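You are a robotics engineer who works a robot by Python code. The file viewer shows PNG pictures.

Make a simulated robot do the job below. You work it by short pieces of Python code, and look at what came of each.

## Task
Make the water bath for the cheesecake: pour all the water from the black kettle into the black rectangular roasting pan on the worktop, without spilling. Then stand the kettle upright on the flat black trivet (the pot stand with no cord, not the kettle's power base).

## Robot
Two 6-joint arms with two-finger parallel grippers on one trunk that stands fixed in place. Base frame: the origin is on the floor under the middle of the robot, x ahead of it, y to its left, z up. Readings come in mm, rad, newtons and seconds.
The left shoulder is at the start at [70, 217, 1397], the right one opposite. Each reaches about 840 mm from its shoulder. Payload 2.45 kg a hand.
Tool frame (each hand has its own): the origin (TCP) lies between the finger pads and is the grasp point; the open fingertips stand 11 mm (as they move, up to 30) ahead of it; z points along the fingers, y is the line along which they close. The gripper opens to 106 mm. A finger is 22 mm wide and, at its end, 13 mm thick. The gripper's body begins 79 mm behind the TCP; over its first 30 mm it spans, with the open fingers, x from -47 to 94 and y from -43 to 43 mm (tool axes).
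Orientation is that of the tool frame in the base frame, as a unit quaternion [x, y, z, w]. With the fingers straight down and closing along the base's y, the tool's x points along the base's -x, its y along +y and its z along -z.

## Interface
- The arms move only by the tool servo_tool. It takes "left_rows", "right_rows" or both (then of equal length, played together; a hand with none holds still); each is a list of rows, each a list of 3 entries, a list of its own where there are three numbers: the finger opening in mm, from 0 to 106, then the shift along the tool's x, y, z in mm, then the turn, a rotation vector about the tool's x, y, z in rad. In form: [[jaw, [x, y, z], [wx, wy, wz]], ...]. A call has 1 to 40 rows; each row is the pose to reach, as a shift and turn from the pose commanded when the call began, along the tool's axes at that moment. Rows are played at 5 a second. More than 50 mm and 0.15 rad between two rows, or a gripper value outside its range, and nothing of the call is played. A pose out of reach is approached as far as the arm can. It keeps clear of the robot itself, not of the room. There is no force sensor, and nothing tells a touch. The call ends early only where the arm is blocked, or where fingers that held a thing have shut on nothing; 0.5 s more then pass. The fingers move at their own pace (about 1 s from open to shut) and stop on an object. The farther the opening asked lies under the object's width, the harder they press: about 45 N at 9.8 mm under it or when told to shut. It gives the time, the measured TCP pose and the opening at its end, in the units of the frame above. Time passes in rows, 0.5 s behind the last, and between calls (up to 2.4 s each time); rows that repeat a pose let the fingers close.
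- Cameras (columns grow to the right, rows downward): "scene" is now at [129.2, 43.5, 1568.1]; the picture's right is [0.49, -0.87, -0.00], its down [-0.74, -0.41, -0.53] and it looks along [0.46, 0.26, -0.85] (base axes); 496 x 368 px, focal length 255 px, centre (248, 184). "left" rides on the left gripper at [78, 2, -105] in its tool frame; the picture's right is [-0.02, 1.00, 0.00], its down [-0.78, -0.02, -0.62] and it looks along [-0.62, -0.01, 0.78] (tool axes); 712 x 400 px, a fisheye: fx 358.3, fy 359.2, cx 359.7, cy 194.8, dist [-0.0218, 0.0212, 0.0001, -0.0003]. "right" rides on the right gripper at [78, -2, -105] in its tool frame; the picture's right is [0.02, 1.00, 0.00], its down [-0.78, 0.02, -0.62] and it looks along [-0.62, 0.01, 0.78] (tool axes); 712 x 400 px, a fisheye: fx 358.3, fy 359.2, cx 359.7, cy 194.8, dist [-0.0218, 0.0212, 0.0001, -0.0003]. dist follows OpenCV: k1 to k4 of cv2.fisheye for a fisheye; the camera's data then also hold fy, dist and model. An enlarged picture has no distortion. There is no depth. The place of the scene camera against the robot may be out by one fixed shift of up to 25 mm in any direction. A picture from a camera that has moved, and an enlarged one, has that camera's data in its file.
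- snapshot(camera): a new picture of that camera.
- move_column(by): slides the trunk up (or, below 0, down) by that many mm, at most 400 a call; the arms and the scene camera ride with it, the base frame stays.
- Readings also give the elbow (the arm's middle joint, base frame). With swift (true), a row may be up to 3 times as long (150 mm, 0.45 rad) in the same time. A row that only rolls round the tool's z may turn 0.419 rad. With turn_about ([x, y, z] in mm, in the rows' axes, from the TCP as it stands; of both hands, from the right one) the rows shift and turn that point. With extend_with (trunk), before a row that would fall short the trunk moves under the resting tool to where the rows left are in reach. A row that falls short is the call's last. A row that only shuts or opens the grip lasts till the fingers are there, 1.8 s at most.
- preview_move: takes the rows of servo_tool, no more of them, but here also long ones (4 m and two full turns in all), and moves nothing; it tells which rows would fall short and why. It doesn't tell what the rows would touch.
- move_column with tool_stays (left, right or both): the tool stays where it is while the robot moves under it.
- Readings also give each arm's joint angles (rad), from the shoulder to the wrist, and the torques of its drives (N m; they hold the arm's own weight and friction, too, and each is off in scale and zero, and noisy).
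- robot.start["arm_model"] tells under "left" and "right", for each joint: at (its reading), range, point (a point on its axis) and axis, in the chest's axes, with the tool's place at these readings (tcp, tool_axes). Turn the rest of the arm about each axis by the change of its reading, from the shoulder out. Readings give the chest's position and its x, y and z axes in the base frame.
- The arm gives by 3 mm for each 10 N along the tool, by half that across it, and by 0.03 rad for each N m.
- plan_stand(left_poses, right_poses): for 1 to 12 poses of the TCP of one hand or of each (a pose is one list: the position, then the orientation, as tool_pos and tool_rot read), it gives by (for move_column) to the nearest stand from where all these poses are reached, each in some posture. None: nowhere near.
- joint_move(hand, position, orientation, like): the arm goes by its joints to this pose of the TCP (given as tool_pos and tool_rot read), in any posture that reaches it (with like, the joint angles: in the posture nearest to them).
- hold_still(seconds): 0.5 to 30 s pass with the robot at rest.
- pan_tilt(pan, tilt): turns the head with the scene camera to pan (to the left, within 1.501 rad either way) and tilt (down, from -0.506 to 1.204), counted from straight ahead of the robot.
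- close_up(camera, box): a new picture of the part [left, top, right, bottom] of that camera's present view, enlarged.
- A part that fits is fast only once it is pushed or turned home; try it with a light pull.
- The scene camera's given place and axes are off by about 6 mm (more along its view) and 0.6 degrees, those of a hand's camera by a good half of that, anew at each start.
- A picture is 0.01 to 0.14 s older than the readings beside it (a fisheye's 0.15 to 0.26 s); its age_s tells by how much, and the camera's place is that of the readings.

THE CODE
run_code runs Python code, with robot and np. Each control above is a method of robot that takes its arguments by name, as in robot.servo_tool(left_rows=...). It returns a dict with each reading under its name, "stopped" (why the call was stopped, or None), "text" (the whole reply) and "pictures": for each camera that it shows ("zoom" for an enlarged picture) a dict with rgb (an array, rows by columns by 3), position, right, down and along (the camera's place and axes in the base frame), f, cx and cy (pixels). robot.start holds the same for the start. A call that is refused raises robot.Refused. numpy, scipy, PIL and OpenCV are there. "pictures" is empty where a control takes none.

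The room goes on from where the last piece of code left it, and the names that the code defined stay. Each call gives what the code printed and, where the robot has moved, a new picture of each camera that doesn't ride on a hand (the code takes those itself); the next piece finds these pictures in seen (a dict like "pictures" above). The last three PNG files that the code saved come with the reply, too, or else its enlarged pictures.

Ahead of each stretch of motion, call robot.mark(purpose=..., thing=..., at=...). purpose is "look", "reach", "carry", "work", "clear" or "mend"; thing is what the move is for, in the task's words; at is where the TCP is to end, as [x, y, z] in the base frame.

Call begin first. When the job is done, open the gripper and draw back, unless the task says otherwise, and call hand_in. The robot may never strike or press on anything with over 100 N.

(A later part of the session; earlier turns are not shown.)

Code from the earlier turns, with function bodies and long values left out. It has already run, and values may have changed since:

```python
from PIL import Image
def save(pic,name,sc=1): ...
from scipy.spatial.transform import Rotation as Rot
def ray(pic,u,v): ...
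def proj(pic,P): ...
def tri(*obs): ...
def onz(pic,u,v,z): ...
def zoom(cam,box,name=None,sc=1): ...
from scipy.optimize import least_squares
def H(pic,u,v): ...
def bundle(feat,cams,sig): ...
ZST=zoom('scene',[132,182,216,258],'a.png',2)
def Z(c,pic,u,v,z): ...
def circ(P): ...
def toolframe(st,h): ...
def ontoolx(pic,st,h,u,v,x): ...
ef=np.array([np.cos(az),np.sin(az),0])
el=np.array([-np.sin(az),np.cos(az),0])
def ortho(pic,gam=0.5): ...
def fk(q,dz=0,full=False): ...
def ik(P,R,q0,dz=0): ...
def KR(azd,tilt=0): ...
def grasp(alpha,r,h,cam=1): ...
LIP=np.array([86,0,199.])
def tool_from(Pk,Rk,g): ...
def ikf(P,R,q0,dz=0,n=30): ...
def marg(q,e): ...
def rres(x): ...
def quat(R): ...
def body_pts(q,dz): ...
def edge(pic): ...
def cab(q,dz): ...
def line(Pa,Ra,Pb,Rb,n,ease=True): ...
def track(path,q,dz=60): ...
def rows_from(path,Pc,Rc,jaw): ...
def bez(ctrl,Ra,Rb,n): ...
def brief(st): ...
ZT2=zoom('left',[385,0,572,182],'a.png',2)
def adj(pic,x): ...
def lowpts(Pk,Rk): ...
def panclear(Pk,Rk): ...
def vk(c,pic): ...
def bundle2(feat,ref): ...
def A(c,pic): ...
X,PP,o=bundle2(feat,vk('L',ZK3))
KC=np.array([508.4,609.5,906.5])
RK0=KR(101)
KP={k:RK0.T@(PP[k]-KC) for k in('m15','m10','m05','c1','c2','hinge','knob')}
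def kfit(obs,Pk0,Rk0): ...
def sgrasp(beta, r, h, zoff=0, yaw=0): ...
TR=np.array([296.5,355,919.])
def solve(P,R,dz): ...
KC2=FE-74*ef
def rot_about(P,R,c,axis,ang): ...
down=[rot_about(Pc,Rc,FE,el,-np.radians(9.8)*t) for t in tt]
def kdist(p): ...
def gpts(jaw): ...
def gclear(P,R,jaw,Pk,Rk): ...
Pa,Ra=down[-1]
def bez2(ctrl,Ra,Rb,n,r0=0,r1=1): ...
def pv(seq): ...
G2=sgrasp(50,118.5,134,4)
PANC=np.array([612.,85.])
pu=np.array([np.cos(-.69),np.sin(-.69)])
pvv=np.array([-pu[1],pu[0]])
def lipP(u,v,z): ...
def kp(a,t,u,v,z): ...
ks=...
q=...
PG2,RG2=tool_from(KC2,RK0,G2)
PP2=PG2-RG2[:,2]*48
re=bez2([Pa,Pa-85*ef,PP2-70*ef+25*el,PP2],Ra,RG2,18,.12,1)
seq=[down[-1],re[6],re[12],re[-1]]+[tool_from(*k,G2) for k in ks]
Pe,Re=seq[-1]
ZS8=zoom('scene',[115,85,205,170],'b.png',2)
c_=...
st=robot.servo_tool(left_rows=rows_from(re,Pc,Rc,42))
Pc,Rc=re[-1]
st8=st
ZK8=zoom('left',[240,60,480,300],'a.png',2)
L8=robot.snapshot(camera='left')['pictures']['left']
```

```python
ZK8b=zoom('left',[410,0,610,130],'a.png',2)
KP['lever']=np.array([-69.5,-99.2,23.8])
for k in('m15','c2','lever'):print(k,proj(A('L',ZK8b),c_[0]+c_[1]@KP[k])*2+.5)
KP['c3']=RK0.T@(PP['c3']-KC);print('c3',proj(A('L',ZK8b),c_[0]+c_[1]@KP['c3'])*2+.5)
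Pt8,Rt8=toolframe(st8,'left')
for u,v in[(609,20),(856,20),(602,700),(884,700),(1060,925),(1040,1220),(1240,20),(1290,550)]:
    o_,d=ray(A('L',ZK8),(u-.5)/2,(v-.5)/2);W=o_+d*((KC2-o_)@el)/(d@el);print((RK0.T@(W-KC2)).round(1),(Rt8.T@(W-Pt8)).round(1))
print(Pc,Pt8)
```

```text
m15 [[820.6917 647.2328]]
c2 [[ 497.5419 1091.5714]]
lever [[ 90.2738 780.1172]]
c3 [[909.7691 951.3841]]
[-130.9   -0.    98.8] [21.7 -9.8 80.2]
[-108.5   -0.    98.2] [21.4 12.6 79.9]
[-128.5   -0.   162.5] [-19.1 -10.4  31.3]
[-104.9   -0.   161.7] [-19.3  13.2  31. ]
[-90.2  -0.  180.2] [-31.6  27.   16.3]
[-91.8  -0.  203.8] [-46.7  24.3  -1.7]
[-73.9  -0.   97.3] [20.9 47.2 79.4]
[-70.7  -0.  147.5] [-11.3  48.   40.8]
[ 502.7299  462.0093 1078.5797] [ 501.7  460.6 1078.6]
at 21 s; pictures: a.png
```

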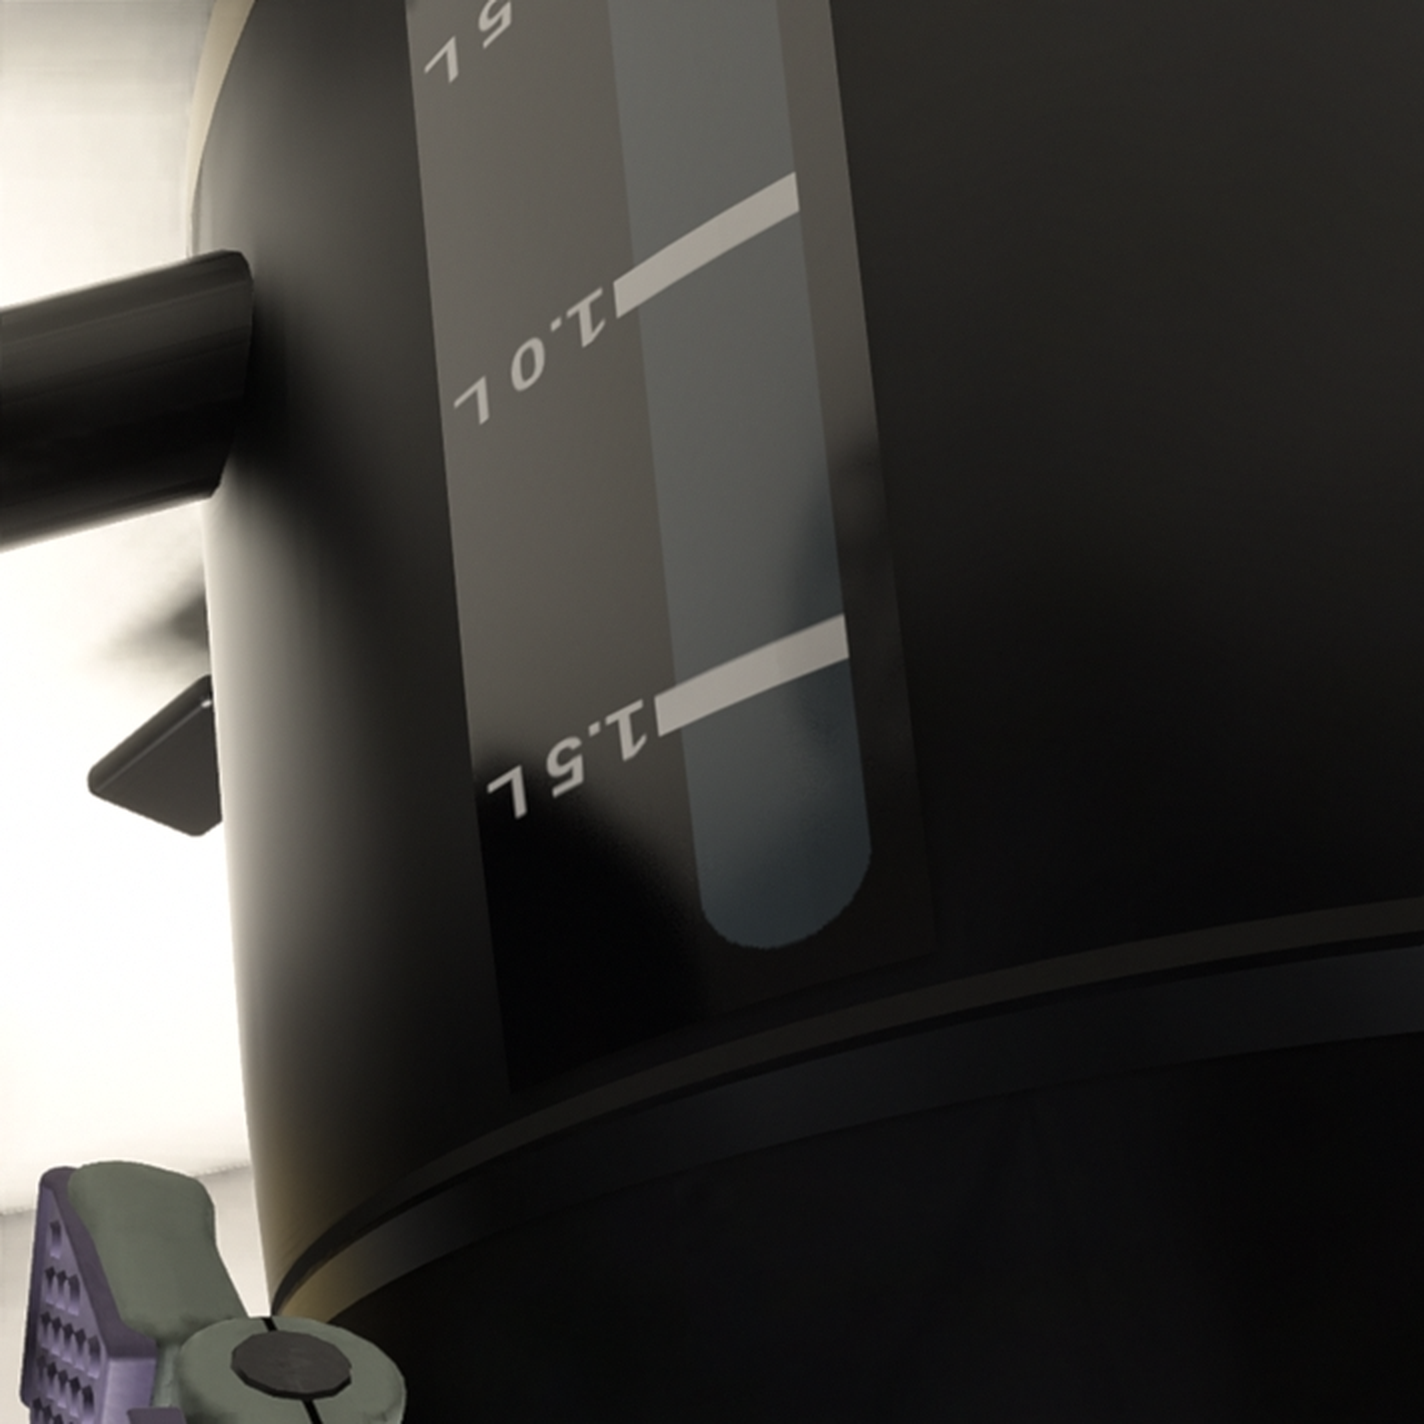

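```python
robot.mark(purpose='reach',thing='black kettle',at=PG2.round().tolist())
path=line(Pc,Rc,PG2,RG2,6)
st=robot.servo_tool(left_rows=rows_from(path+[path[-1]],Pc,Rc,[38]*6+[0]));brief(st);Pc,Rc=path[-1];st9=st
ZK9=zoom('left',[240,60,480,300],'a.png',1)
L9=robot.snapshot(camera='left')['pictures']['left']
ZK9b=zoom('left',[430,150,712,400])
ZS10=zoom('scene',[115,85,205,170])
if st['stopped'] is None and 18<st['left_finger_gap']<27:
    Pn=Pc+[3,-8,32];Rn=KR(100,-1.5)@G2[1]
    robot.mark(purpose='carry',thing='black kettle',at=Pn.round().tolist())
    st=robot.servo_tool(left_rows=rows_from(line(Pc,Rc,Pn,Rn,6),Pc,Rc,0));brief(st);Pc,Rc=Pn,Rn;st10=st
    ZK10=zoom('left',[240,60,480,300])
    ZK10b=zoom('left',[430,150,712,400])
    ZS11=zoom('scene',[115,85,205,170],'b.png',2)
    L10=robot.snapshot(camera='left')['pictures']['left']
    Image.fromarray(np.hstack([ZK9['rgb'],ZK10['rgb']]).astype(np.uint8)).save('a.png')
    Image.fromarray(np.vstack([L9['rgb'],L10['rgb']]).astype(np.uint8)).save('c.png')
```

```text
t 23.2 stopped None
  left_tool_pos [533.2, 464.1, 1042.1]
  left_tool_rot [-0.099, 0.935, 0.01, 0.339]
  left_finger_gap 23.1
  left_joint angles [-0.145, 0.86, 0.0, 1.648, 0.682, -0.796, 0.346]
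  left_joint torques [11.37, 14.19, 0.2, 6.47, 0.12, 0.74, 0.11]
  left_elbow [70.7, 440.3, 1262.8]
  chest position [4.8, 3.3, 1456.7]
t 25.5 stopped None
  left_tool_pos [538.1, 458.6, 1074.0]
  left_tool_rot [-0.091, 0.936, 0.014, 0.34]
  left_finger_gap 22.3
  left_joint angles [-0.154, 0.937, 0.0, 1.745, 0.684, -0.857, 0.428]
  left_joint torques [19.42, 21.68, 0.04, 8.14, -2.19, 1.46, -0.86]
  left_elbow [72.5, 455.5, 1278.4]
  chest position [6.4, 2.4, 1457.0]
at 26 s; pictures: scene, b.png, a.png, c.png
```

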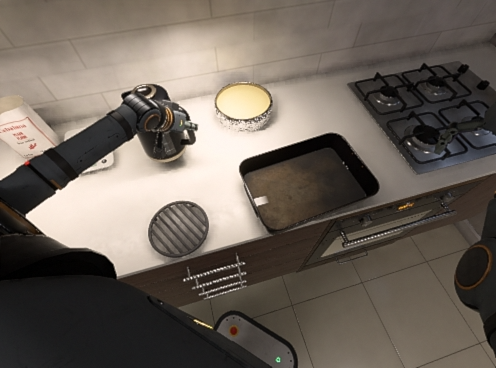

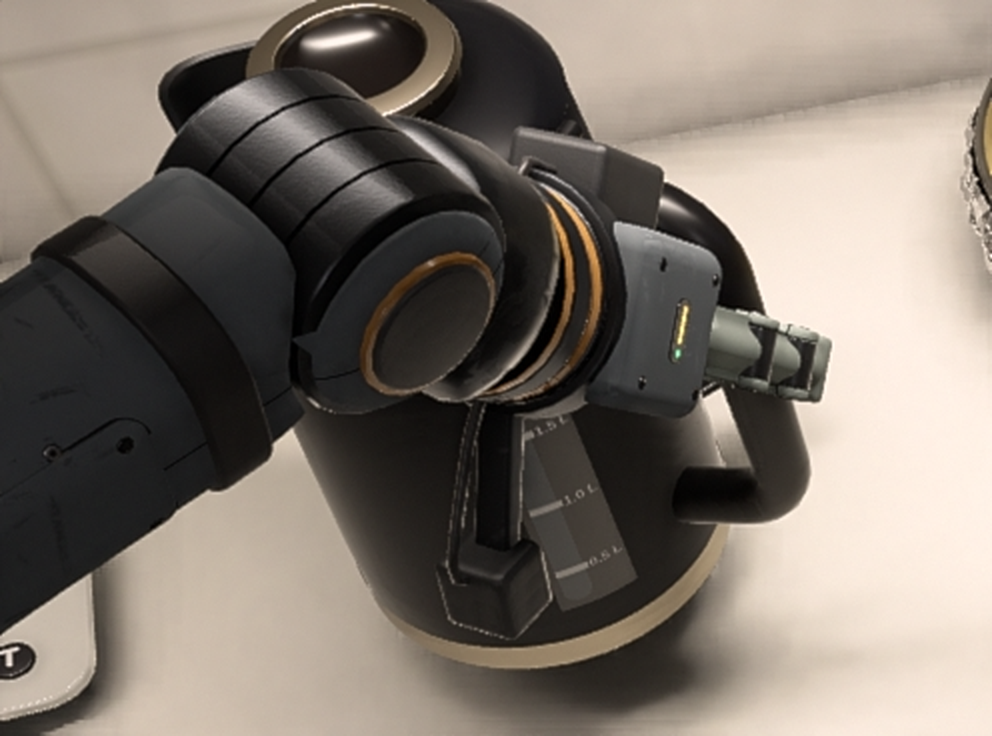

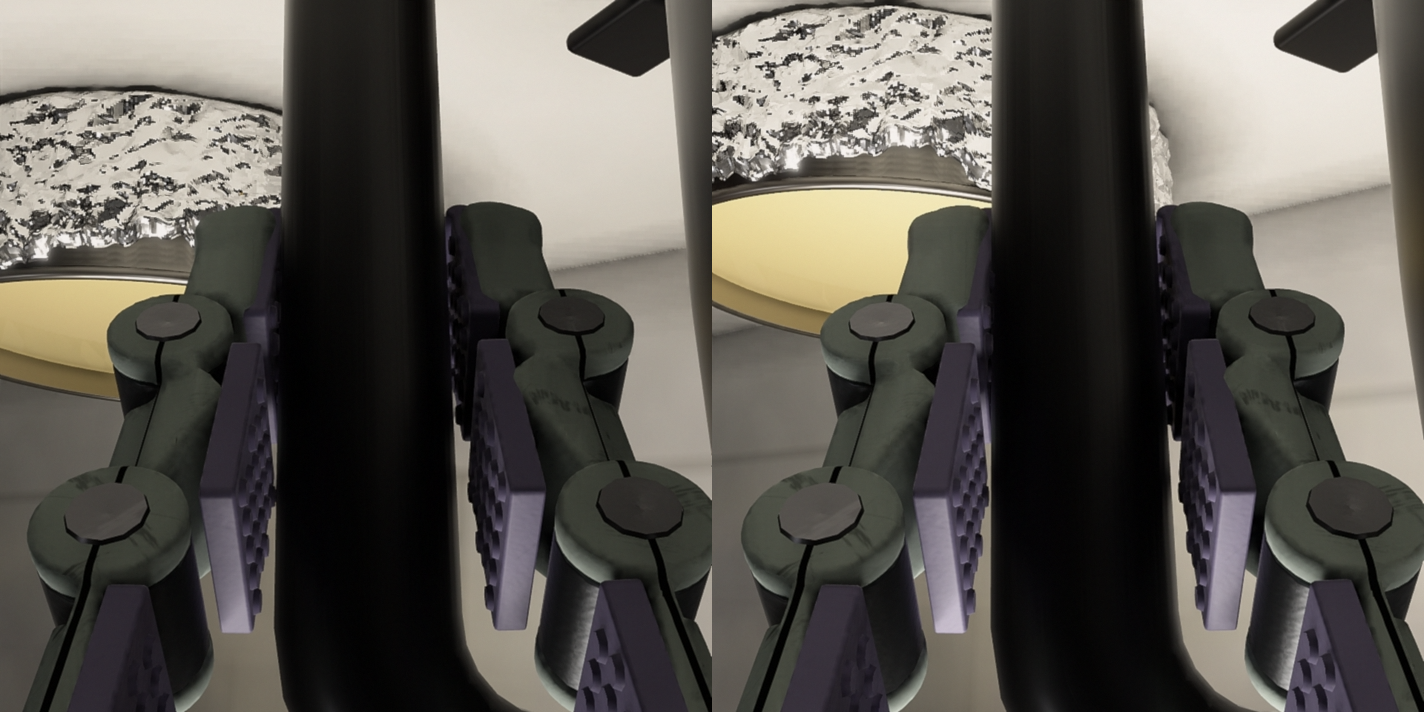

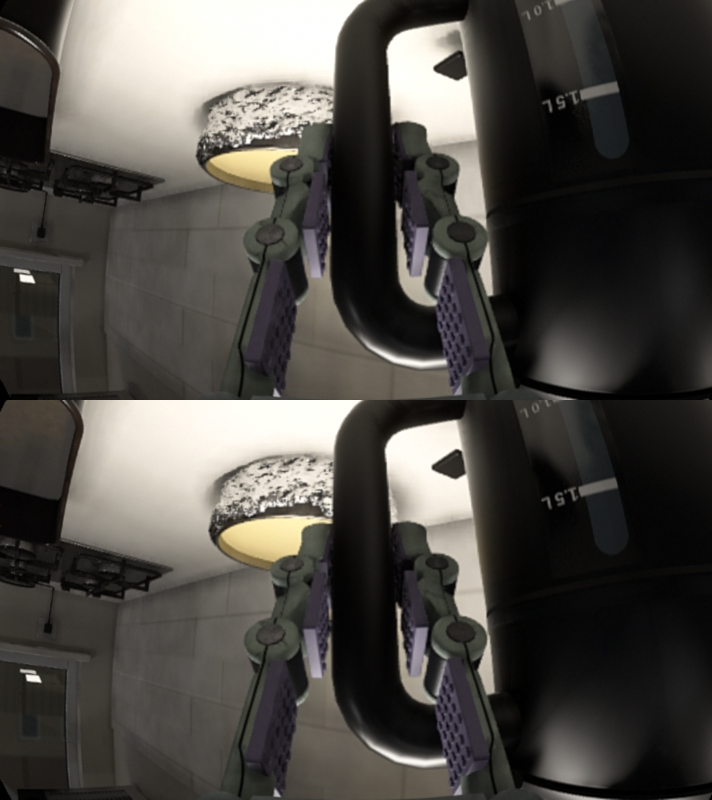

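```python
def kfit(obs,Pk0,Rk0,sp=3,sr=.02):
    def f(x):
        Rk=Rk0@Rot.from_rotvec(x[3:]).as_matrix();Pk=Pk0+Rk0@x[:3]
        r=[(proj(A(c,pic),Pk+Rk@KP[k])[0]*2+.5-[u,v]) for c,pic,k,u,v in obs]
        return np.r_[np.concatenate(r),x[:3]/sp,x[3:]/sr]
    o=least_squares(f,np.zeros(6));x=o.x
    return Pk0+Rk0@x[:3],Rk0@Rot.from_rotvec(x[3:]).as_matrix(),x,o.fun.round(1)
def kfrom(st):
    P,R=toolframe(st,'left');Rk=R@G2[1].T;return P-Rk@G2[0],Rk
def eul(R):return Rot.from_matrix(R).as_euler('ZYX',degrees=True).round(1)
Pk,Rk=kfrom(st10);print(Pk,eul(Rk))
d_=kfit([('S',ZS11,'m10',530,513),('S',ZS11,'m05',557,576),('S',ZS11,'c1',636,578),('S',ZS11,'knob',352,48)],Pk,Rk);print(d_[0],eul(d_[1]),d_[2:])
def pern(st,com):
    q=np.array(st['left_joint angles']);P,R,pts,axs=fk(q,60,1);Rk=R@G2[1].T;C=P-Rk@G2[0]+Rk@com
    return np.array([np.cross(C-pts[i],[0,0,1])@axs[i]/1000 for i in range(7)])
pn=pern(st10,[-5,0,70]);dt=np.array(st10['left_joint torques'])-st9['left_joint torques'];print(pn,dt,dt/(pn+1e-9))
# volume held against tilt
gx,gy,gz=np.meshgrid(np.arange(-74,75,2.),np.arange(-74,75,2.),np.arange(17,202,2.));ins=np.hypot(gx,gy)<72.5-gz*.043
for lipx in(64,82):print([(t,round(float((ins&((-gx*np.sin(np.radians(t))+gz*np.cos(np.radians(t)))<(-lipx*np.sin(np.radians(t))+202*np.cos(np.radians(t))))).sum()*8e-3))) for t in range(40,101,5)])
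```

```text
[518.3447 577.5973 938.9234] [100.4  -1.    0.3]
[514.7466 571.5793 941.4375] [100.6  -0.    1.2] (array([-5.2307,  4.6328,  2.5809,  0.0173,  0.0165,  0.0038]), array([ 0.2, -1.1, -1. , -0.4,  0.4,  0.1,  0.2,  1.1, -1.7,  1.5,  0.9,  0.9,  0.8,  0.2]))
[ 0.4433  0.3469  0.      0.2475 -0.1481  0.0956 -0.0737] [ 8.05  7.49 -0.16  1.67 -2.31  0.72 -0.97] [ 1.8160e+01  2.1590e+01 -1.6000e+08  6.7485e+00  1.5596e+01  7.5320e+00  1.3168e+01]
[(40, 1964), (45, 1816), (50, 1634), (55, 1405), (60, 1148), (65, 899), (70, 670), (75, 462), (80, 282), (85, 132), (90, 32), (95, 0), (100, 0)]
[(40, 1755), (45, 1562), (50, 1326), (55, 1050), (60, 789), (65, 554), (70, 353), (75, 188), (80, 68), (85, 4), (90, 0), (95, 0), (100, 0)]
at 26 s; pictures: none, as the robot has not moved
```

```python
from scipy.interpolate import CubicSpline
LIP=np.array([83,0,202.])
def kspline(keys,n,ease=(1,1)):
    # keys: (time, lip xyz, az, tilt)
    T=np.array([k[0] for k in keys],float);V=np.array([np.r_[k[1],k[2],k[3]] for k in keys])
    cs=CubicSpline(T,V,bc_type=tuple('clamped' if e else 'natural' for e in ease));out=[]
    for t in np.linspace(0,T[-1],n+1)[1:]:
        v=cs(t);Rk=KR(v[3],v[4]);out.append((v[:3]-Rk@LIP,Rk))
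    return out
def key(t,Pk,a,tl):return (t,np.array(Pk)+KR(a,tl)@LIP,a,tl)
Pk0=Pc-KR(100,-1.5)@G2[0]
keys=[key(0,Pk0,100,-1.5),key(1.8,[532,462,1003],83,-1),key(3.4,[538,285,1022],54,7),(5.0,lipP(-70,85,1182),42,28),(7.0,lipP(-66,0,1108),41,51)]
kpth=kspline(keys,35);path=[tool_from(*k,G2) for k in kpth]
Q=track(path,np.array(st['left_joint angles']))
for k,q in list(zip(kpth,Q))[::2]:print(k[0].round(),eul(k[1]),q.round(2),panclear(*k))
rows=rows_from(path,Pc,Rc,0);t=robot.preview_move(left_rows=rows)['text'];print(t)
if 'every row' in t and min(panclear(*k) for k in kpth)>=20:
    robot.mark(purpose='carry',thing='black kettle',at=path[-1][0].round().tolist())
    st=robot.servo_tool(left_rows=rows);brief(st);Pc,Rc=path[-1];st11=st
    ZS12=zoom('scene',[225,90,405,240],'a.png',2)
    L11=robot.snapshot(camera='left')['pictures']['left'];R11=robot.snapshot(camera='right')['pictures']['right']
    Image.fromarray(np.vstack([L11['rgb'],R11['rgb']]).astype(np.uint8)).save('c.png')
```

```text
[518. 577. 941.] [99.8 -1.5  0. ] [-0.13  0.9   0.    1.72  0.68 -0.87  0.38  0.  ] 145
[520. 562. 952.] [97.9 -1.6  0. ] [-0.14  0.92  0.    1.78  0.69 -0.89  0.39  0.  ] 134
[523. 536. 969.] [94.4 -1.6  0. ] [-0.16  0.95  0.    1.86  0.71 -0.92  0.4   0.  ] 112
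[527. 501. 987.] [89.3 -1.5  0. ] [-0.17  0.98  0.    1.96  0.74 -0.95  0.39  0.01] 90
[ 532.  462. 1003.] [83. -1. -0.] [-0.18  1.    0.    2.05  0.8  -0.98  0.33  0.01] 66
[ 536.  421. 1013.] [75.6 -0.   0. ] [-0.17  0.99  0.    2.11  0.88 -1.01  0.24  0.02] 51
[ 540.  378. 1018.] [67.9  1.5  0. ] [-0.15  0.95  0.    2.14  0.97 -1.06  0.1   0.03] 45
[ 540.  333. 1020.] [60.4  3.8  0. ] [-0.1   0.85  0.    2.15  1.04 -1.16 -0.04  0.02] 47
[ 538.  285. 1022.] [54.  7.  0.] [-0.03  0.7   0.    2.15  1.07 -1.32 -0.14  0.01] 45
[ 532.  233. 1026.] [49.1 11.1  0. ] [ 0.05  0.51  0.    2.14  1.04 -1.51 -0.2   0.01] 38
[ 521.  179. 1032.] [45.7 16.1 -0. ] [ 0.13  0.31  0.    2.13  0.98 -1.69 -0.21  0.  ] 36
[ 506.  128. 1038.] [43.4 21.8 -0. ] [ 0.19  0.13  0.    2.1   0.93 -1.82 -0.19  0.  ] 35
[ 487.   83. 1043.] [42. 28. -0.] [ 0.22  0.01  0.    2.07  0.91 -1.9  -0.15  0.  ] 33
[ 464.   47. 1045.] [41.2 34.5  0. ] [ 0.23 -0.06  0.    2.04  0.94 -1.93 -0.09  0.  ] 28
[ 441.   20. 1046.] [40.9 40.7 -0. ] [ 0.22 -0.08  0.    2.01  1.   -1.93 -0.03  0.  ] 22
[ 422.    2. 1046.] [40.8 46.   0. ] [ 0.2  -0.08  0.    2.    1.07 -1.91  0.02  0.  ] 17
[ 408.   -7. 1046.] [40.9 49.6  0. ] [ 0.18 -0.06  0.    1.98  1.12 -1.89  0.06  0.  ] 22
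[ 403.  -10. 1045.] [41. 51.  0.] [ 0.17 -0.06  0.    1.98  1.14 -1.88  0.07  0.01] 27
every row is in reach
at 26 s; pictures: scene
```

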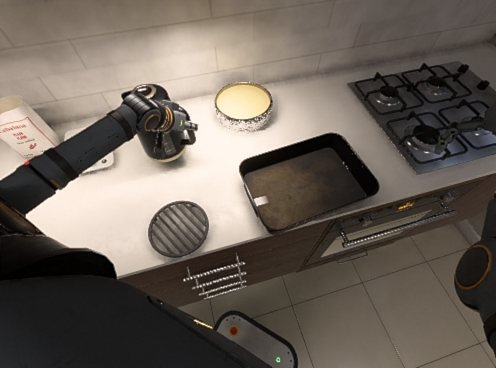

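```python
keys[-1]=(7.0,lipP(-66,0,1119),41,51)
kpth=kspline(keys,35);path=[tool_from(*k,G2) for k in kpth]
rows=rows_from(path,Pc,Rc,0);t=robot.preview_move(left_rows=rows)['text'];print(t,min(panclear(*k) for k in kpth))
if 'every row' in t and min(panclear(*k) for k in kpth)>=20:
    robot.mark(purpose='carry',thing='black kettle',at=path[-1][0].round().tolist())
    st=robot.servo_tool(left_rows=rows);brief(st);Pc,Rc=path[-1];st11=st
    ZS12=zoom('scene',[225,90,405,240],'a.png',2)
    L11=robot.snapshot(camera='left')['pictures']['left'];R11=robot.snapshot(camera='right')['pictures']['right']
    Image.fromarray(np.vstack([L11['rgb'],R11['rgb']]).astype(np.uint8)).save('c.png')
```

```text
every row is in reach 25
t 33.2 stopped None
  left_tool_pos [425.6, 11.5, 1236.2]
  left_tool_rot [0.207, 0.826, -0.514, 0.098]
  left_finger_gap 22.9
  left_joint angles [0.182, -0.066, 0.0, 2.019, 1.147, -1.908, 0.11]
  left_joint torques [20.57, -5.76, 0.2, 10.25, 2.97, 1.41, -0.13]
  left_elbow [152.8, 198.1, 1173.1]
  chest position [7.3, -0.8, 1456.2]
at 33 s; pictures: scene, a.png, c.png
```

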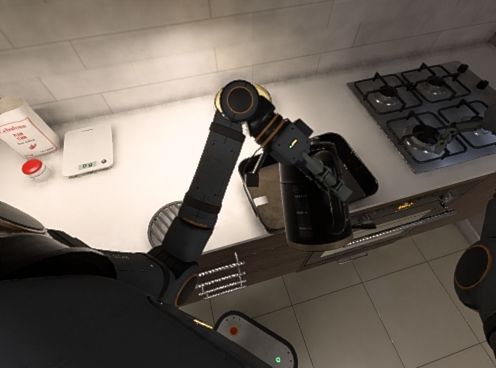

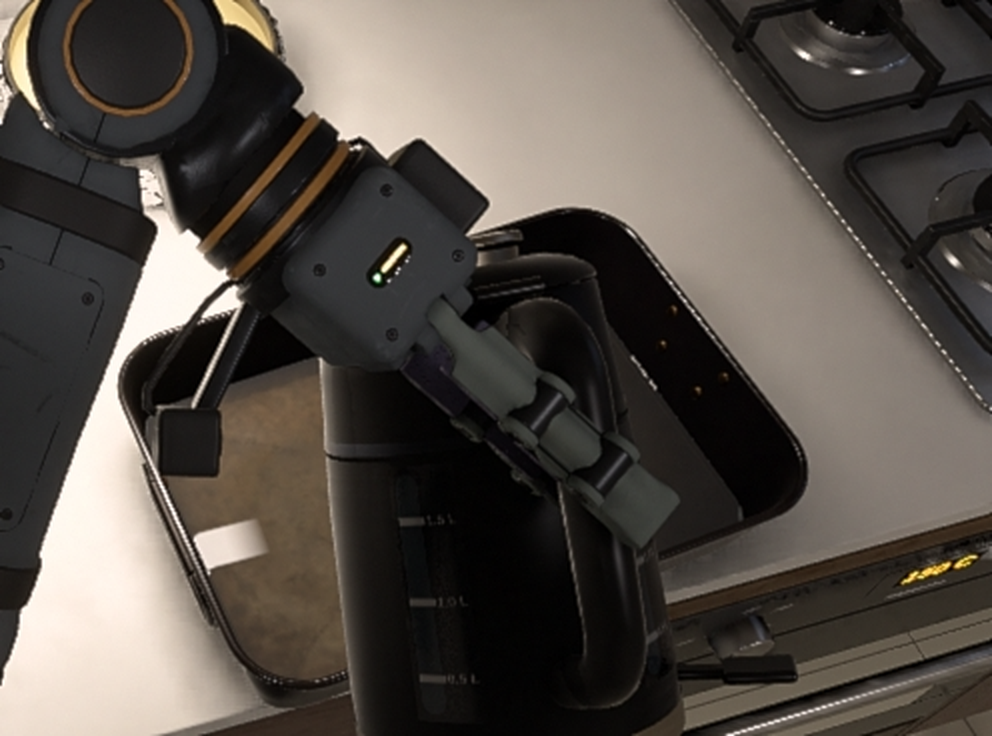

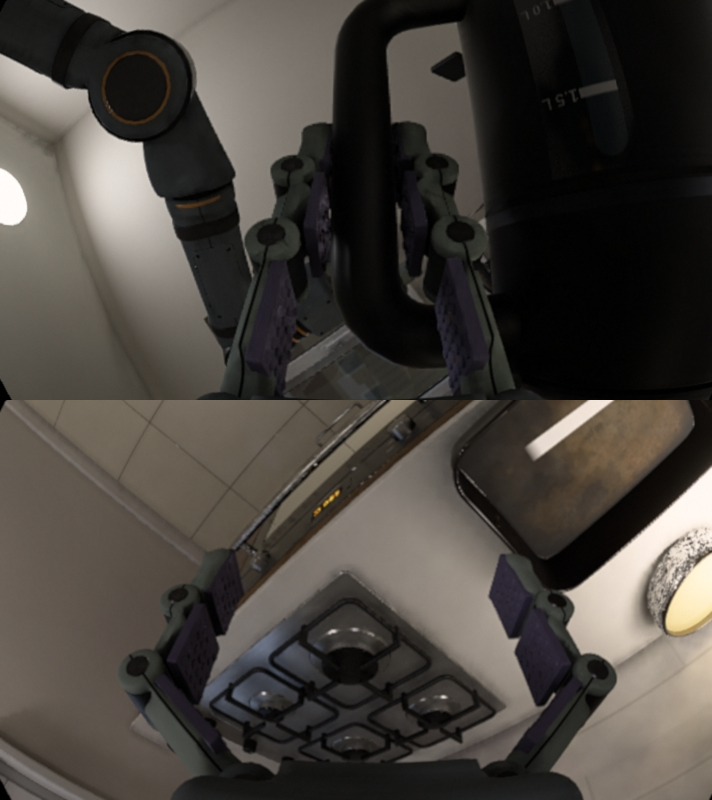

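```python
ZRdry=zoom('right',[520,0,712,170])
def play(keys,n,purpose,minc=18,ease=(1,1)):
    global st,Pc,Rc,lastkey
    kpth=kspline(keys,n,ease);path=[tool_from(*k,G2) for k in kpth]
    rows=rows_from(path,Pc,Rc,0);t=robot.preview_move(left_rows=rows)['text'];c=[panclear(*k) for k in kpth];print(t,c)
    assert 'every row' in t and min(c)>=minc
    robot.mark(purpose=purpose,thing='black kettle',at=path[-1][0].round().tolist())
    st=robot.servo_tool(left_rows=rows);brief(st);Pc,Rc=path[-1];lastkey=(0,)+tuple(keys[-1][1:])
def views():
    global ZSn,ZRn,Ln
    ZSn=zoom('scene',[225,90,405,240],'a.png',2);ZRn=zoom('right',[520,0,712,170])
    Image.fromarray(np.hstack([ZRdry['rgb'],ZRn['rgb']]).astype(np.uint8)).save('b.png')
    Ln=robot.snapshot(camera='left')['pictures']['left'];save(Ln,'c.png')
play([(0,lipP(-66,0,1119),41,51),(2.6,lipP(-62,-16,1082),43,60),(6,lipP(-57,-24,1048),46,70)],30,'work',ease=(0,0))
views()
```

```text
every row is in reach [35, 37, 38, 40, 42, 45, 46, 45, 45, 44, 43, 43, 43, 43, 43, 43, 43, 43, 43, 43, 44, 44, 44, 44, 45, 45, 45, 46, 46, 46]
t 39.7 stopped None
  left_tool_pos [460.9, 10.5, 1215.6]
  left_tool_rot [0.094, 0.778, -0.62, 0.044]
  left_finger_gap 22.9
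  left_joint angles [0.194, 0.019, 0.0, 1.77, 1.396, -1.7, 0.18]
  left_joint torques [22.12, -6.03, 0.24, 11.17, 4.12, 1.13, 0.21]
  left_elbow [156.3, 220.6, 1172.8]
  chest position [7.5, -0.5, 1456.2]
at 42 s; pictures: scene, a.png, b.png, c.png
```

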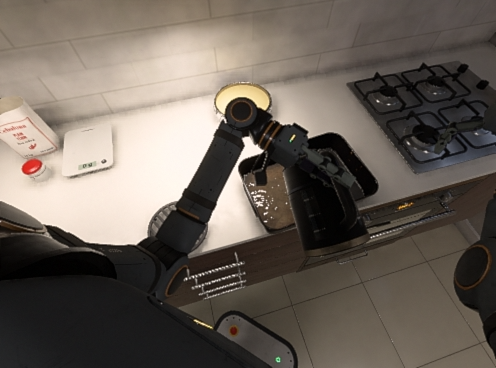

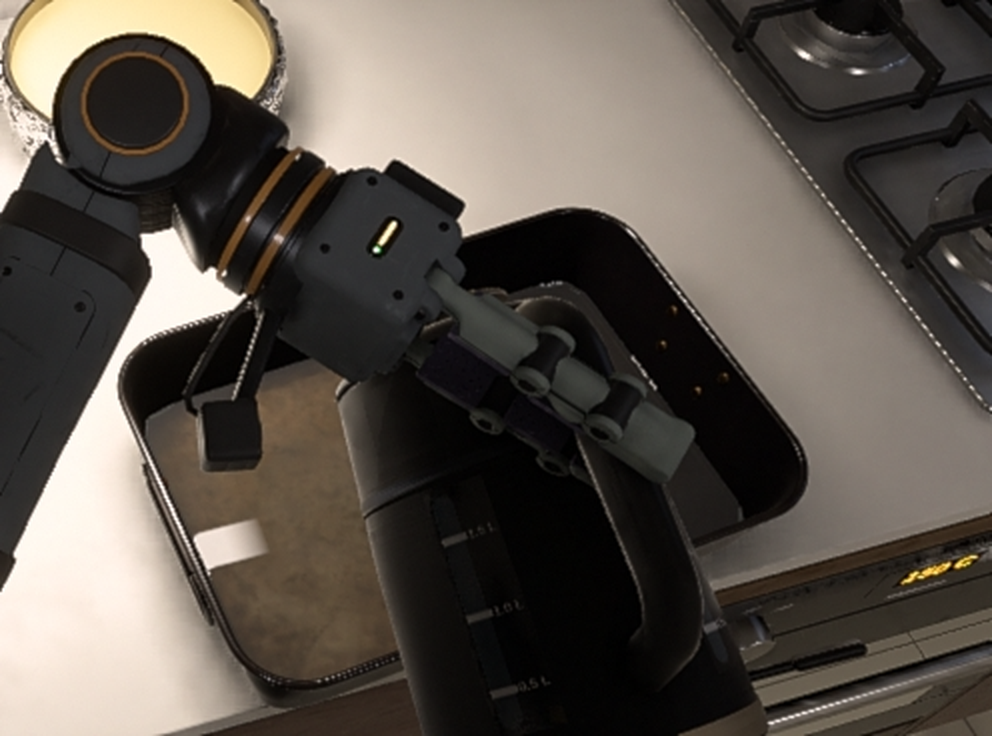

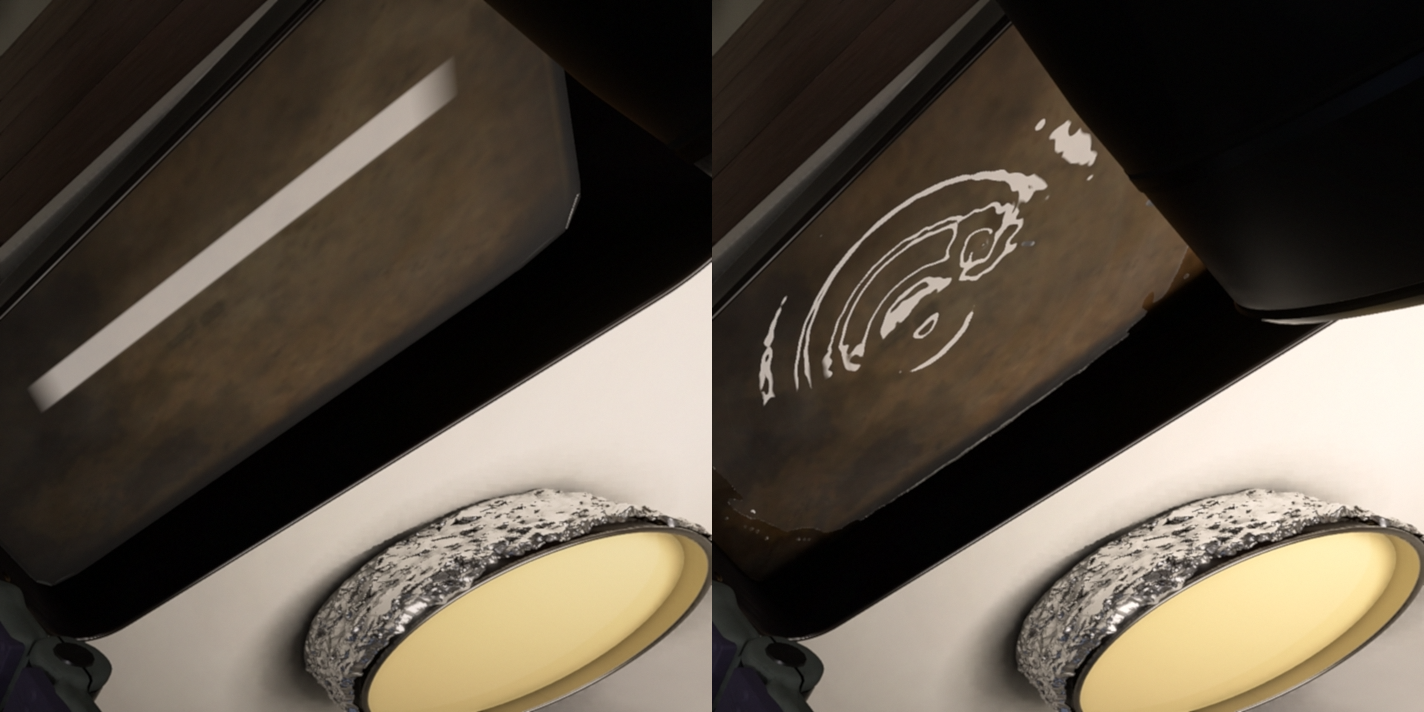

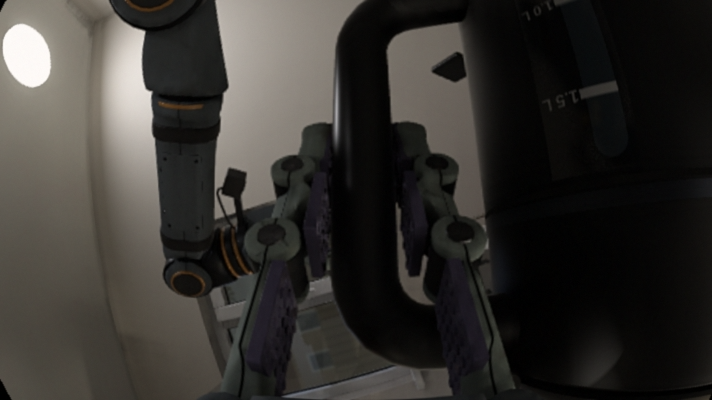

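```python
play([lastkey,(3.8,lipP(-54,-25,1020),49,82),(8,lipP(-52,-20,1005),53,98)],40,'work',ease=(0,0))
views()
```

```text
every row is in reach [47, 47, 47, 47, 46, 46, 45, 45, 44, 44, 43, 43, 43, 43, 42, 42, 42, 42, 42, 43, 43, 43, 42, 41, 40, 39, 38, 38, 37, 36, 36, 35, 34, 34, 33, 33, 32, 32, 31, 31]
t 51.6 stopped None
  left_tool_pos [534.5, 75.0, 1213.8]
  left_tool_rot [0.061, -0.651, 0.756, 0.024]
  left_finger_gap 22.9
  left_joint angles [0.332, 0.178, 0.0, 1.314, 1.881, -1.545, 0.197]
  left_joint torques [24.48, 0.08, 0.24, 9.76, 3.87, 0.22, 0.39]
  left_elbow [192.2, 268.1, 1189.1]
  chest position [6.3, 0.4, 1455.4]
at 53 s; pictures: scene, a.png, b.png, c.png
```

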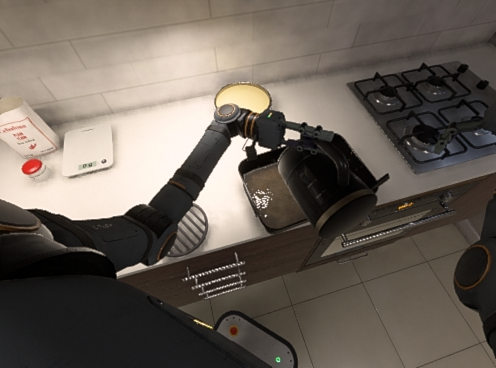

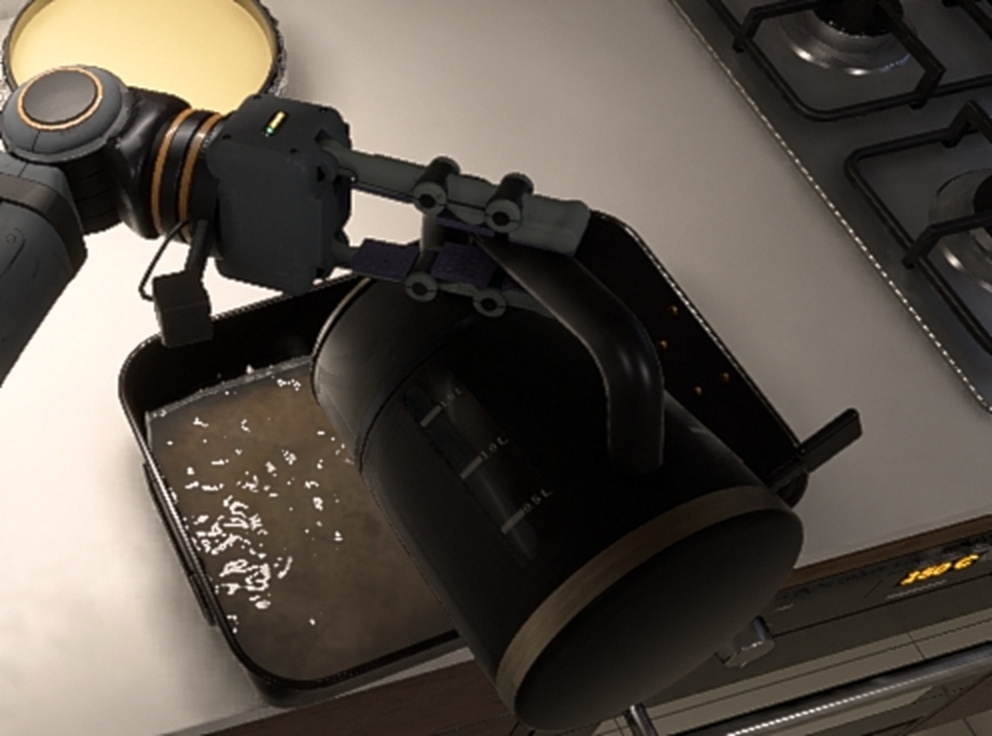

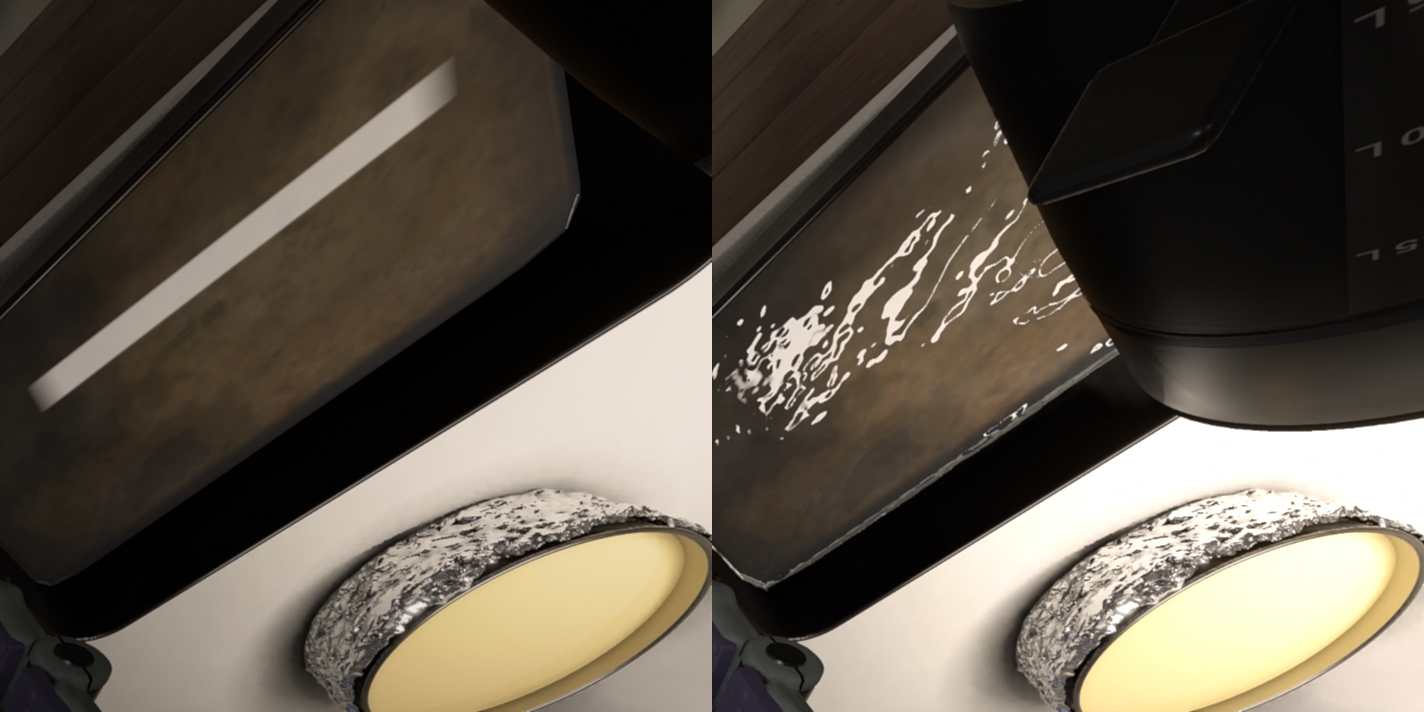

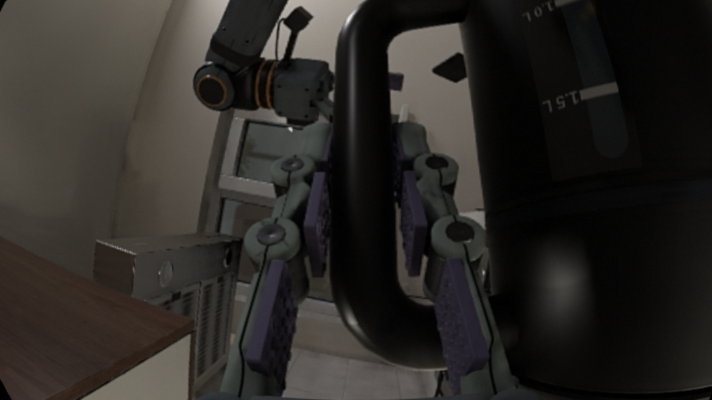

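```python
play([lastkey,(1.4,lipP(-52,-18,1003),54.5,107),(3,lipP(-52,-16,1003),56,115)],15,'work',ease=(0,1))
ZRa=zoom('right',[520,0,712,170])
st=robot.hold_still(seconds=3);brief(st)
views()
Image.fromarray(np.hstack([ZRa['rgb'],ZRn['rgb']]).astype(np.uint8)).save('b.png')
```

```text
every row is in reach [30, 30, 30, 29, 29, 29, 29, 29, 29, 29, 29, 29, 29, 29, 29]
t 57.6 stopped None
  left_tool_pos [576.0, 128.0, 1213.1]
  left_tool_rot [0.14, -0.55, 0.821, 0.068]
  left_finger_gap 22.9
  left_joint angles [0.447, 0.225, 0.0, 0.988, 2.142, -1.576, 0.195]
  left_joint torques [25.13, 2.1, 0.4, 10.03, 3.86, -0.23, 0.56]
  left_elbow [219.3, 281.1, 1208.5]
  chest position [6.7, 0.5, 1455.4]
t 60.6 stopped None
  left_tool_pos [575.9, 128.2, 1213.0]
  left_tool_rot [0.14, -0.55, 0.821, 0.068]
  left_finger_gap 22.9
  left_joint angles [0.447, 0.225, 0.0, 0.988, 2.142, -1.576, 0.195]
  left_joint torques [25.78, 1.64, 0.02, 9.79, 3.81, -0.26, 0.53]
  left_elbow [219.3, 281.1, 1208.5]
  chest position [6.6, 0.6, 1455.4]
at 61 s; pictures: scene, a.png, c.png, b.png
```

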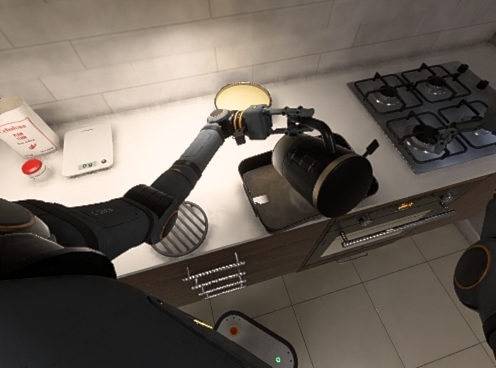

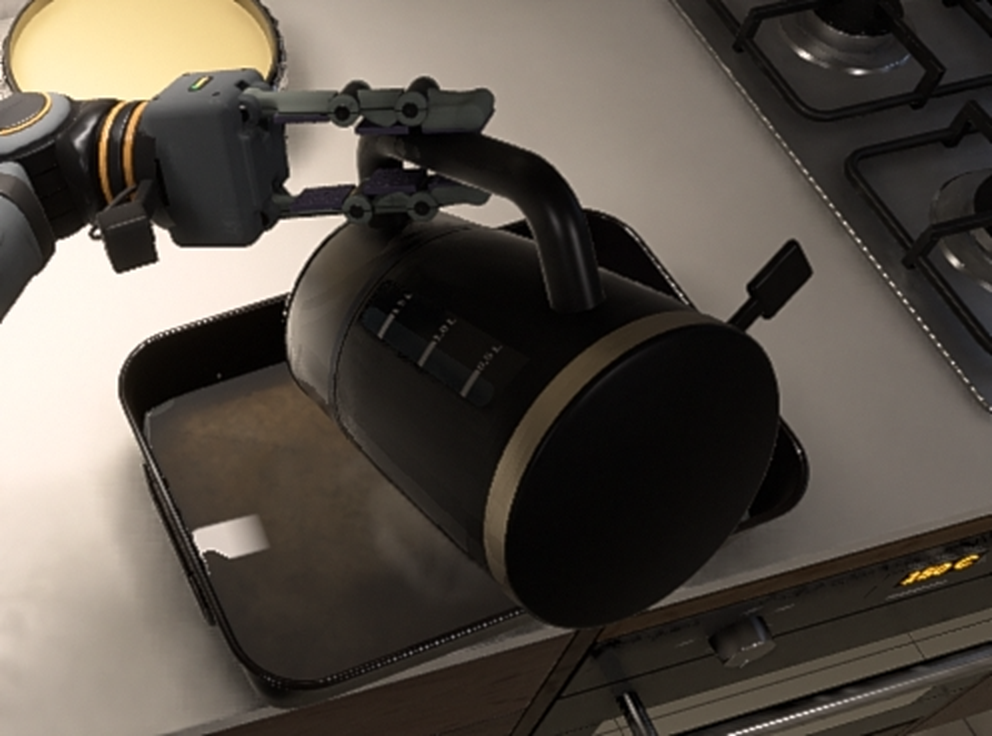

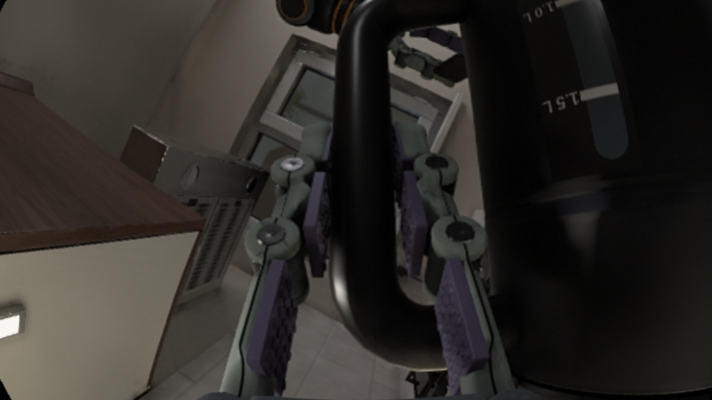

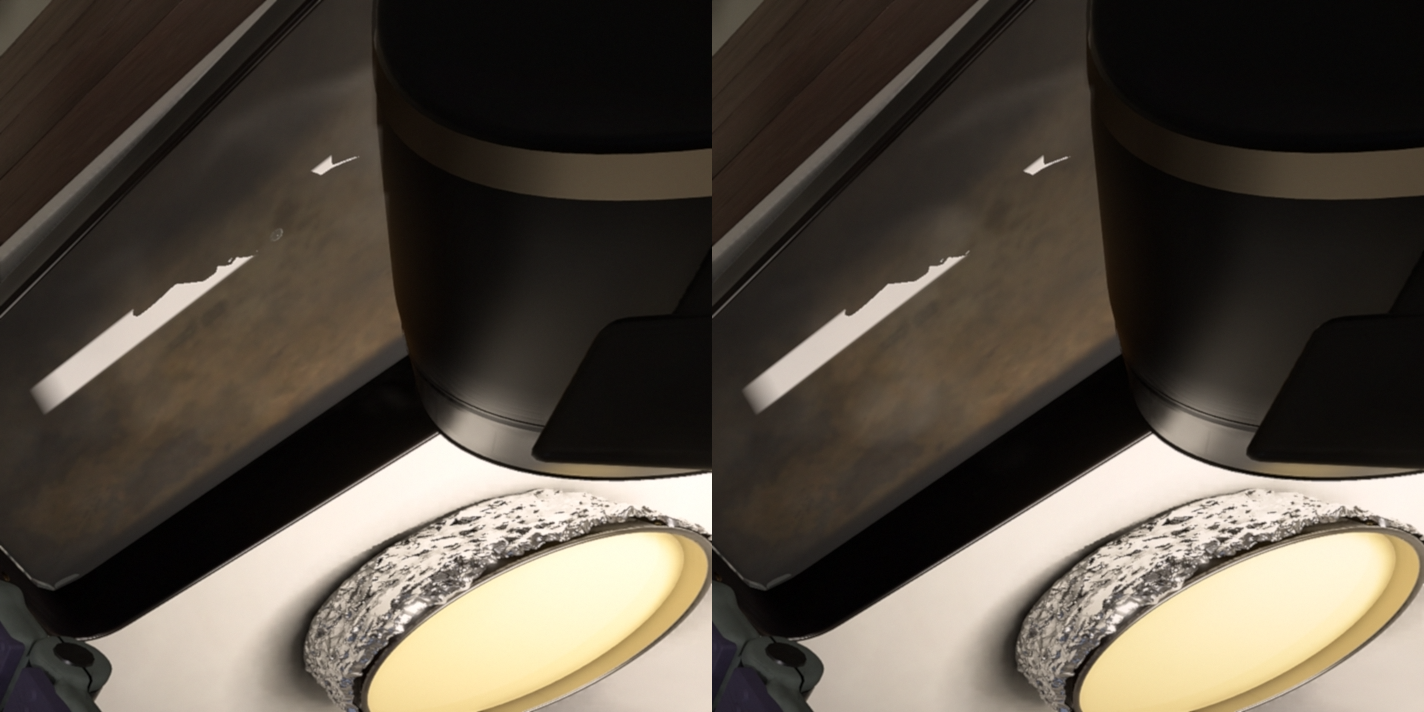

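```python
zt=np.mean([PP[k][2] for k in('t1','t2','t3','t4')])
tc=circ([Z('L',ZT2,u,v,zt) for u,v in[(47,890),(130,595),(400,316),(750,211),(1060,314),(1221,680),(1150,980),(900,1262),(230,1290),(90,1105)]]);print(zt,tc)
ts=circ([Z('S',ZST,u,v,zt) for u,v in[(175,410),(540,83),(800,315),(440,650),(300,170),(720,140),(700,535),(240,578)]]);print(ts)
TR=np.r_[(tc[0]+ts[0])/2,zt]
keys=[lastkey,(1.9,lipP(-66,15,1070),56,72),key(3.3,[500,195,1042],70,31),key(4.7,[490,345,1008],101,6),key(6.2,[415,398,975],146,0),key(8,TR+[2,2,22],182,0)]
kpth=kspline(keys,40);path=[tool_from(*k,G2) for k in kpth];Q=track(path,np.array(st['left_joint angles']))
for k,q in list(zip(kpth,Q))[1::2]:print(k[0].round(),eul(k[1]),q.round(2),panclear(*k))
print(max(Rot.from_matrix(a_[1].T@b_[1]).magnitude() for a_,b_ in zip(path,path[1:])))
play(keys,40,'carry')
st12=st
ZS13=zoom('scene',[90,150,250,275],'a.png',2);L12=robot.snapshot(camera='left')['pictures']['left'];save(L12,'b.png',2)
ZS14=zoom('scene',[225,110,395,240],'c.png',2)
```

```text
921.0 (array([296.5, 355.3]), np.float64(89.4), array([ 0.3,  0.3, -0.3, -0.1,  0.4, -0.3,  0.1,  0.1,  0.1, -0.5]))
(array([296.8, 356.1]), np.float64(88.9), array([ 0.1, -0.7,  0.3, -0.2, -0.5,  1.1, -1. ,  0.8]))
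[ 475.  -26. 1159.] [-124.3   67.7  180. ] [ 0.45  0.21  0.    1.    2.09 -1.57  0.19  0.  ] 32
[ 465.  -46. 1147.] [-124.8   75.1 -180. ] [ 0.39  0.18  0.    1.19  1.98 -1.52  0.21  0.01] 41
[ 454.  -62. 1128.] [-125.1   85.7  180. ] [ 0.33  0.15  0.    1.41  1.8  -1.49  0.25  0.01] 55
[ 448.  -61. 1104.] [55.2 81.8 -0. ] [ 0.28  0.12  0.    1.62  1.59 -1.5   0.27  0.01] 68
[ 451.  -32. 1081.] [56.4 68.8 -0. ] [ 0.23  0.13  0.    1.81  1.42 -1.53  0.28  0.  ] 48
[ 463.   27. 1065.] [59.  56.1  0. ] [ 0.18  0.23  0.    1.96  1.32 -1.52  0.28  0.  ] 27
[ 480.  102. 1053.] [63.  44.3 -0. ] [ 0.13  0.41  0.    2.07  1.28 -1.45  0.28  0.01] 26
[ 497.  178. 1044.] [68.4 33.5  0. ] [ 0.07  0.61  0.    2.15  1.21 -1.33  0.31  0.01] 28
[ 506.  240. 1035.] [75.3 24.  -0. ] [-0.    0.69  0.    2.21  1.03 -1.26  0.38  0.03] 31
[ 507.  288. 1025.] [83.6 16.   0. ] [-0.04  0.59  0.    2.25  0.74 -1.33  0.43  0.05] 45
[ 500.  323. 1015.] [93.1  9.6  0. ] [-0.05  0.36  0.    2.26  0.39 -1.43  0.4   0.02] 45
[ 486.  351. 1006.] [103.8   5.    0. ] [-0.05  0.16  0.    2.22  0.07 -1.46  0.38  0.01] 37
[470. 374. 997.] [115.3   2.2   0. ] [-0.01  0.05  0.    2.14 -0.17 -1.46  0.45  0.01] 39
[452. 390. 989.] [127.4   0.7   0. ] [ 0.03  0.01  0.    2.06 -0.35 -1.48  0.6   0.01] 56
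[429. 397. 980.] [139.8   0.1   0. ] [ 0.07  0.01  0.    1.98 -0.48 -1.53  0.78  0.01] 77
[400. 396. 970.] [152.1  -0.1   0. ] [ 0.09  0.01  0.    1.92 -0.57 -1.59  0.97  0.01] 98
[366. 387. 960.] [163.5  -0.1   0. ] [ 0.08  0.01  0.    1.89 -0.65 -1.67  1.13  0.01] 118
[333. 374. 952.] [173.1  -0.1   0. ] [ 0.06  0.01  0.    1.9  -0.69 -1.75  1.27  0.  ] 136
[308. 363. 945.] [179.6  -0.    0. ] [ 0.02  0.01  0.    1.92 -0.71 -1.81  1.36  0.  ] 147
[299. 358. 943.] [-178.    0.    0.] [ 0.01  0.01  0.    1.93 -0.72 -1.83  1.4   0.01] 152
0.11455551658878173
every row is in reach [29, 32, 35, 41, 47, 55, 65, 68, 59, 48, 31, 27, 26, 26, 27, 28, 29, 31, 36, 45, 45, 45, 42, 37, 35, 39, 47, 56, 66, 77, 87, 98, 108, 118, 127, 136, 142, 147, 151, 152]
t 69.4 stopped None
  left_tool_pos [416.3, 358.0, 1080.5]
  left_tool_rot [0.684, -0.647, -0.224, -0.253]
  left_finger_gap 22.9
  left_joint angles [-0.012, 0.014, 0.0, 1.962, -0.705, -1.838, 1.393]
  left_joint torques [15.34, 2.47, 0.19, 9.04, -2.06, -0.15, -0.57]
  left_elbow [97.4, 222.5, 1156.8]
  chest position [5.4, 0.5, 1456.4]
at 69 s; pictures: scene, a.png, b.png, c.png
```

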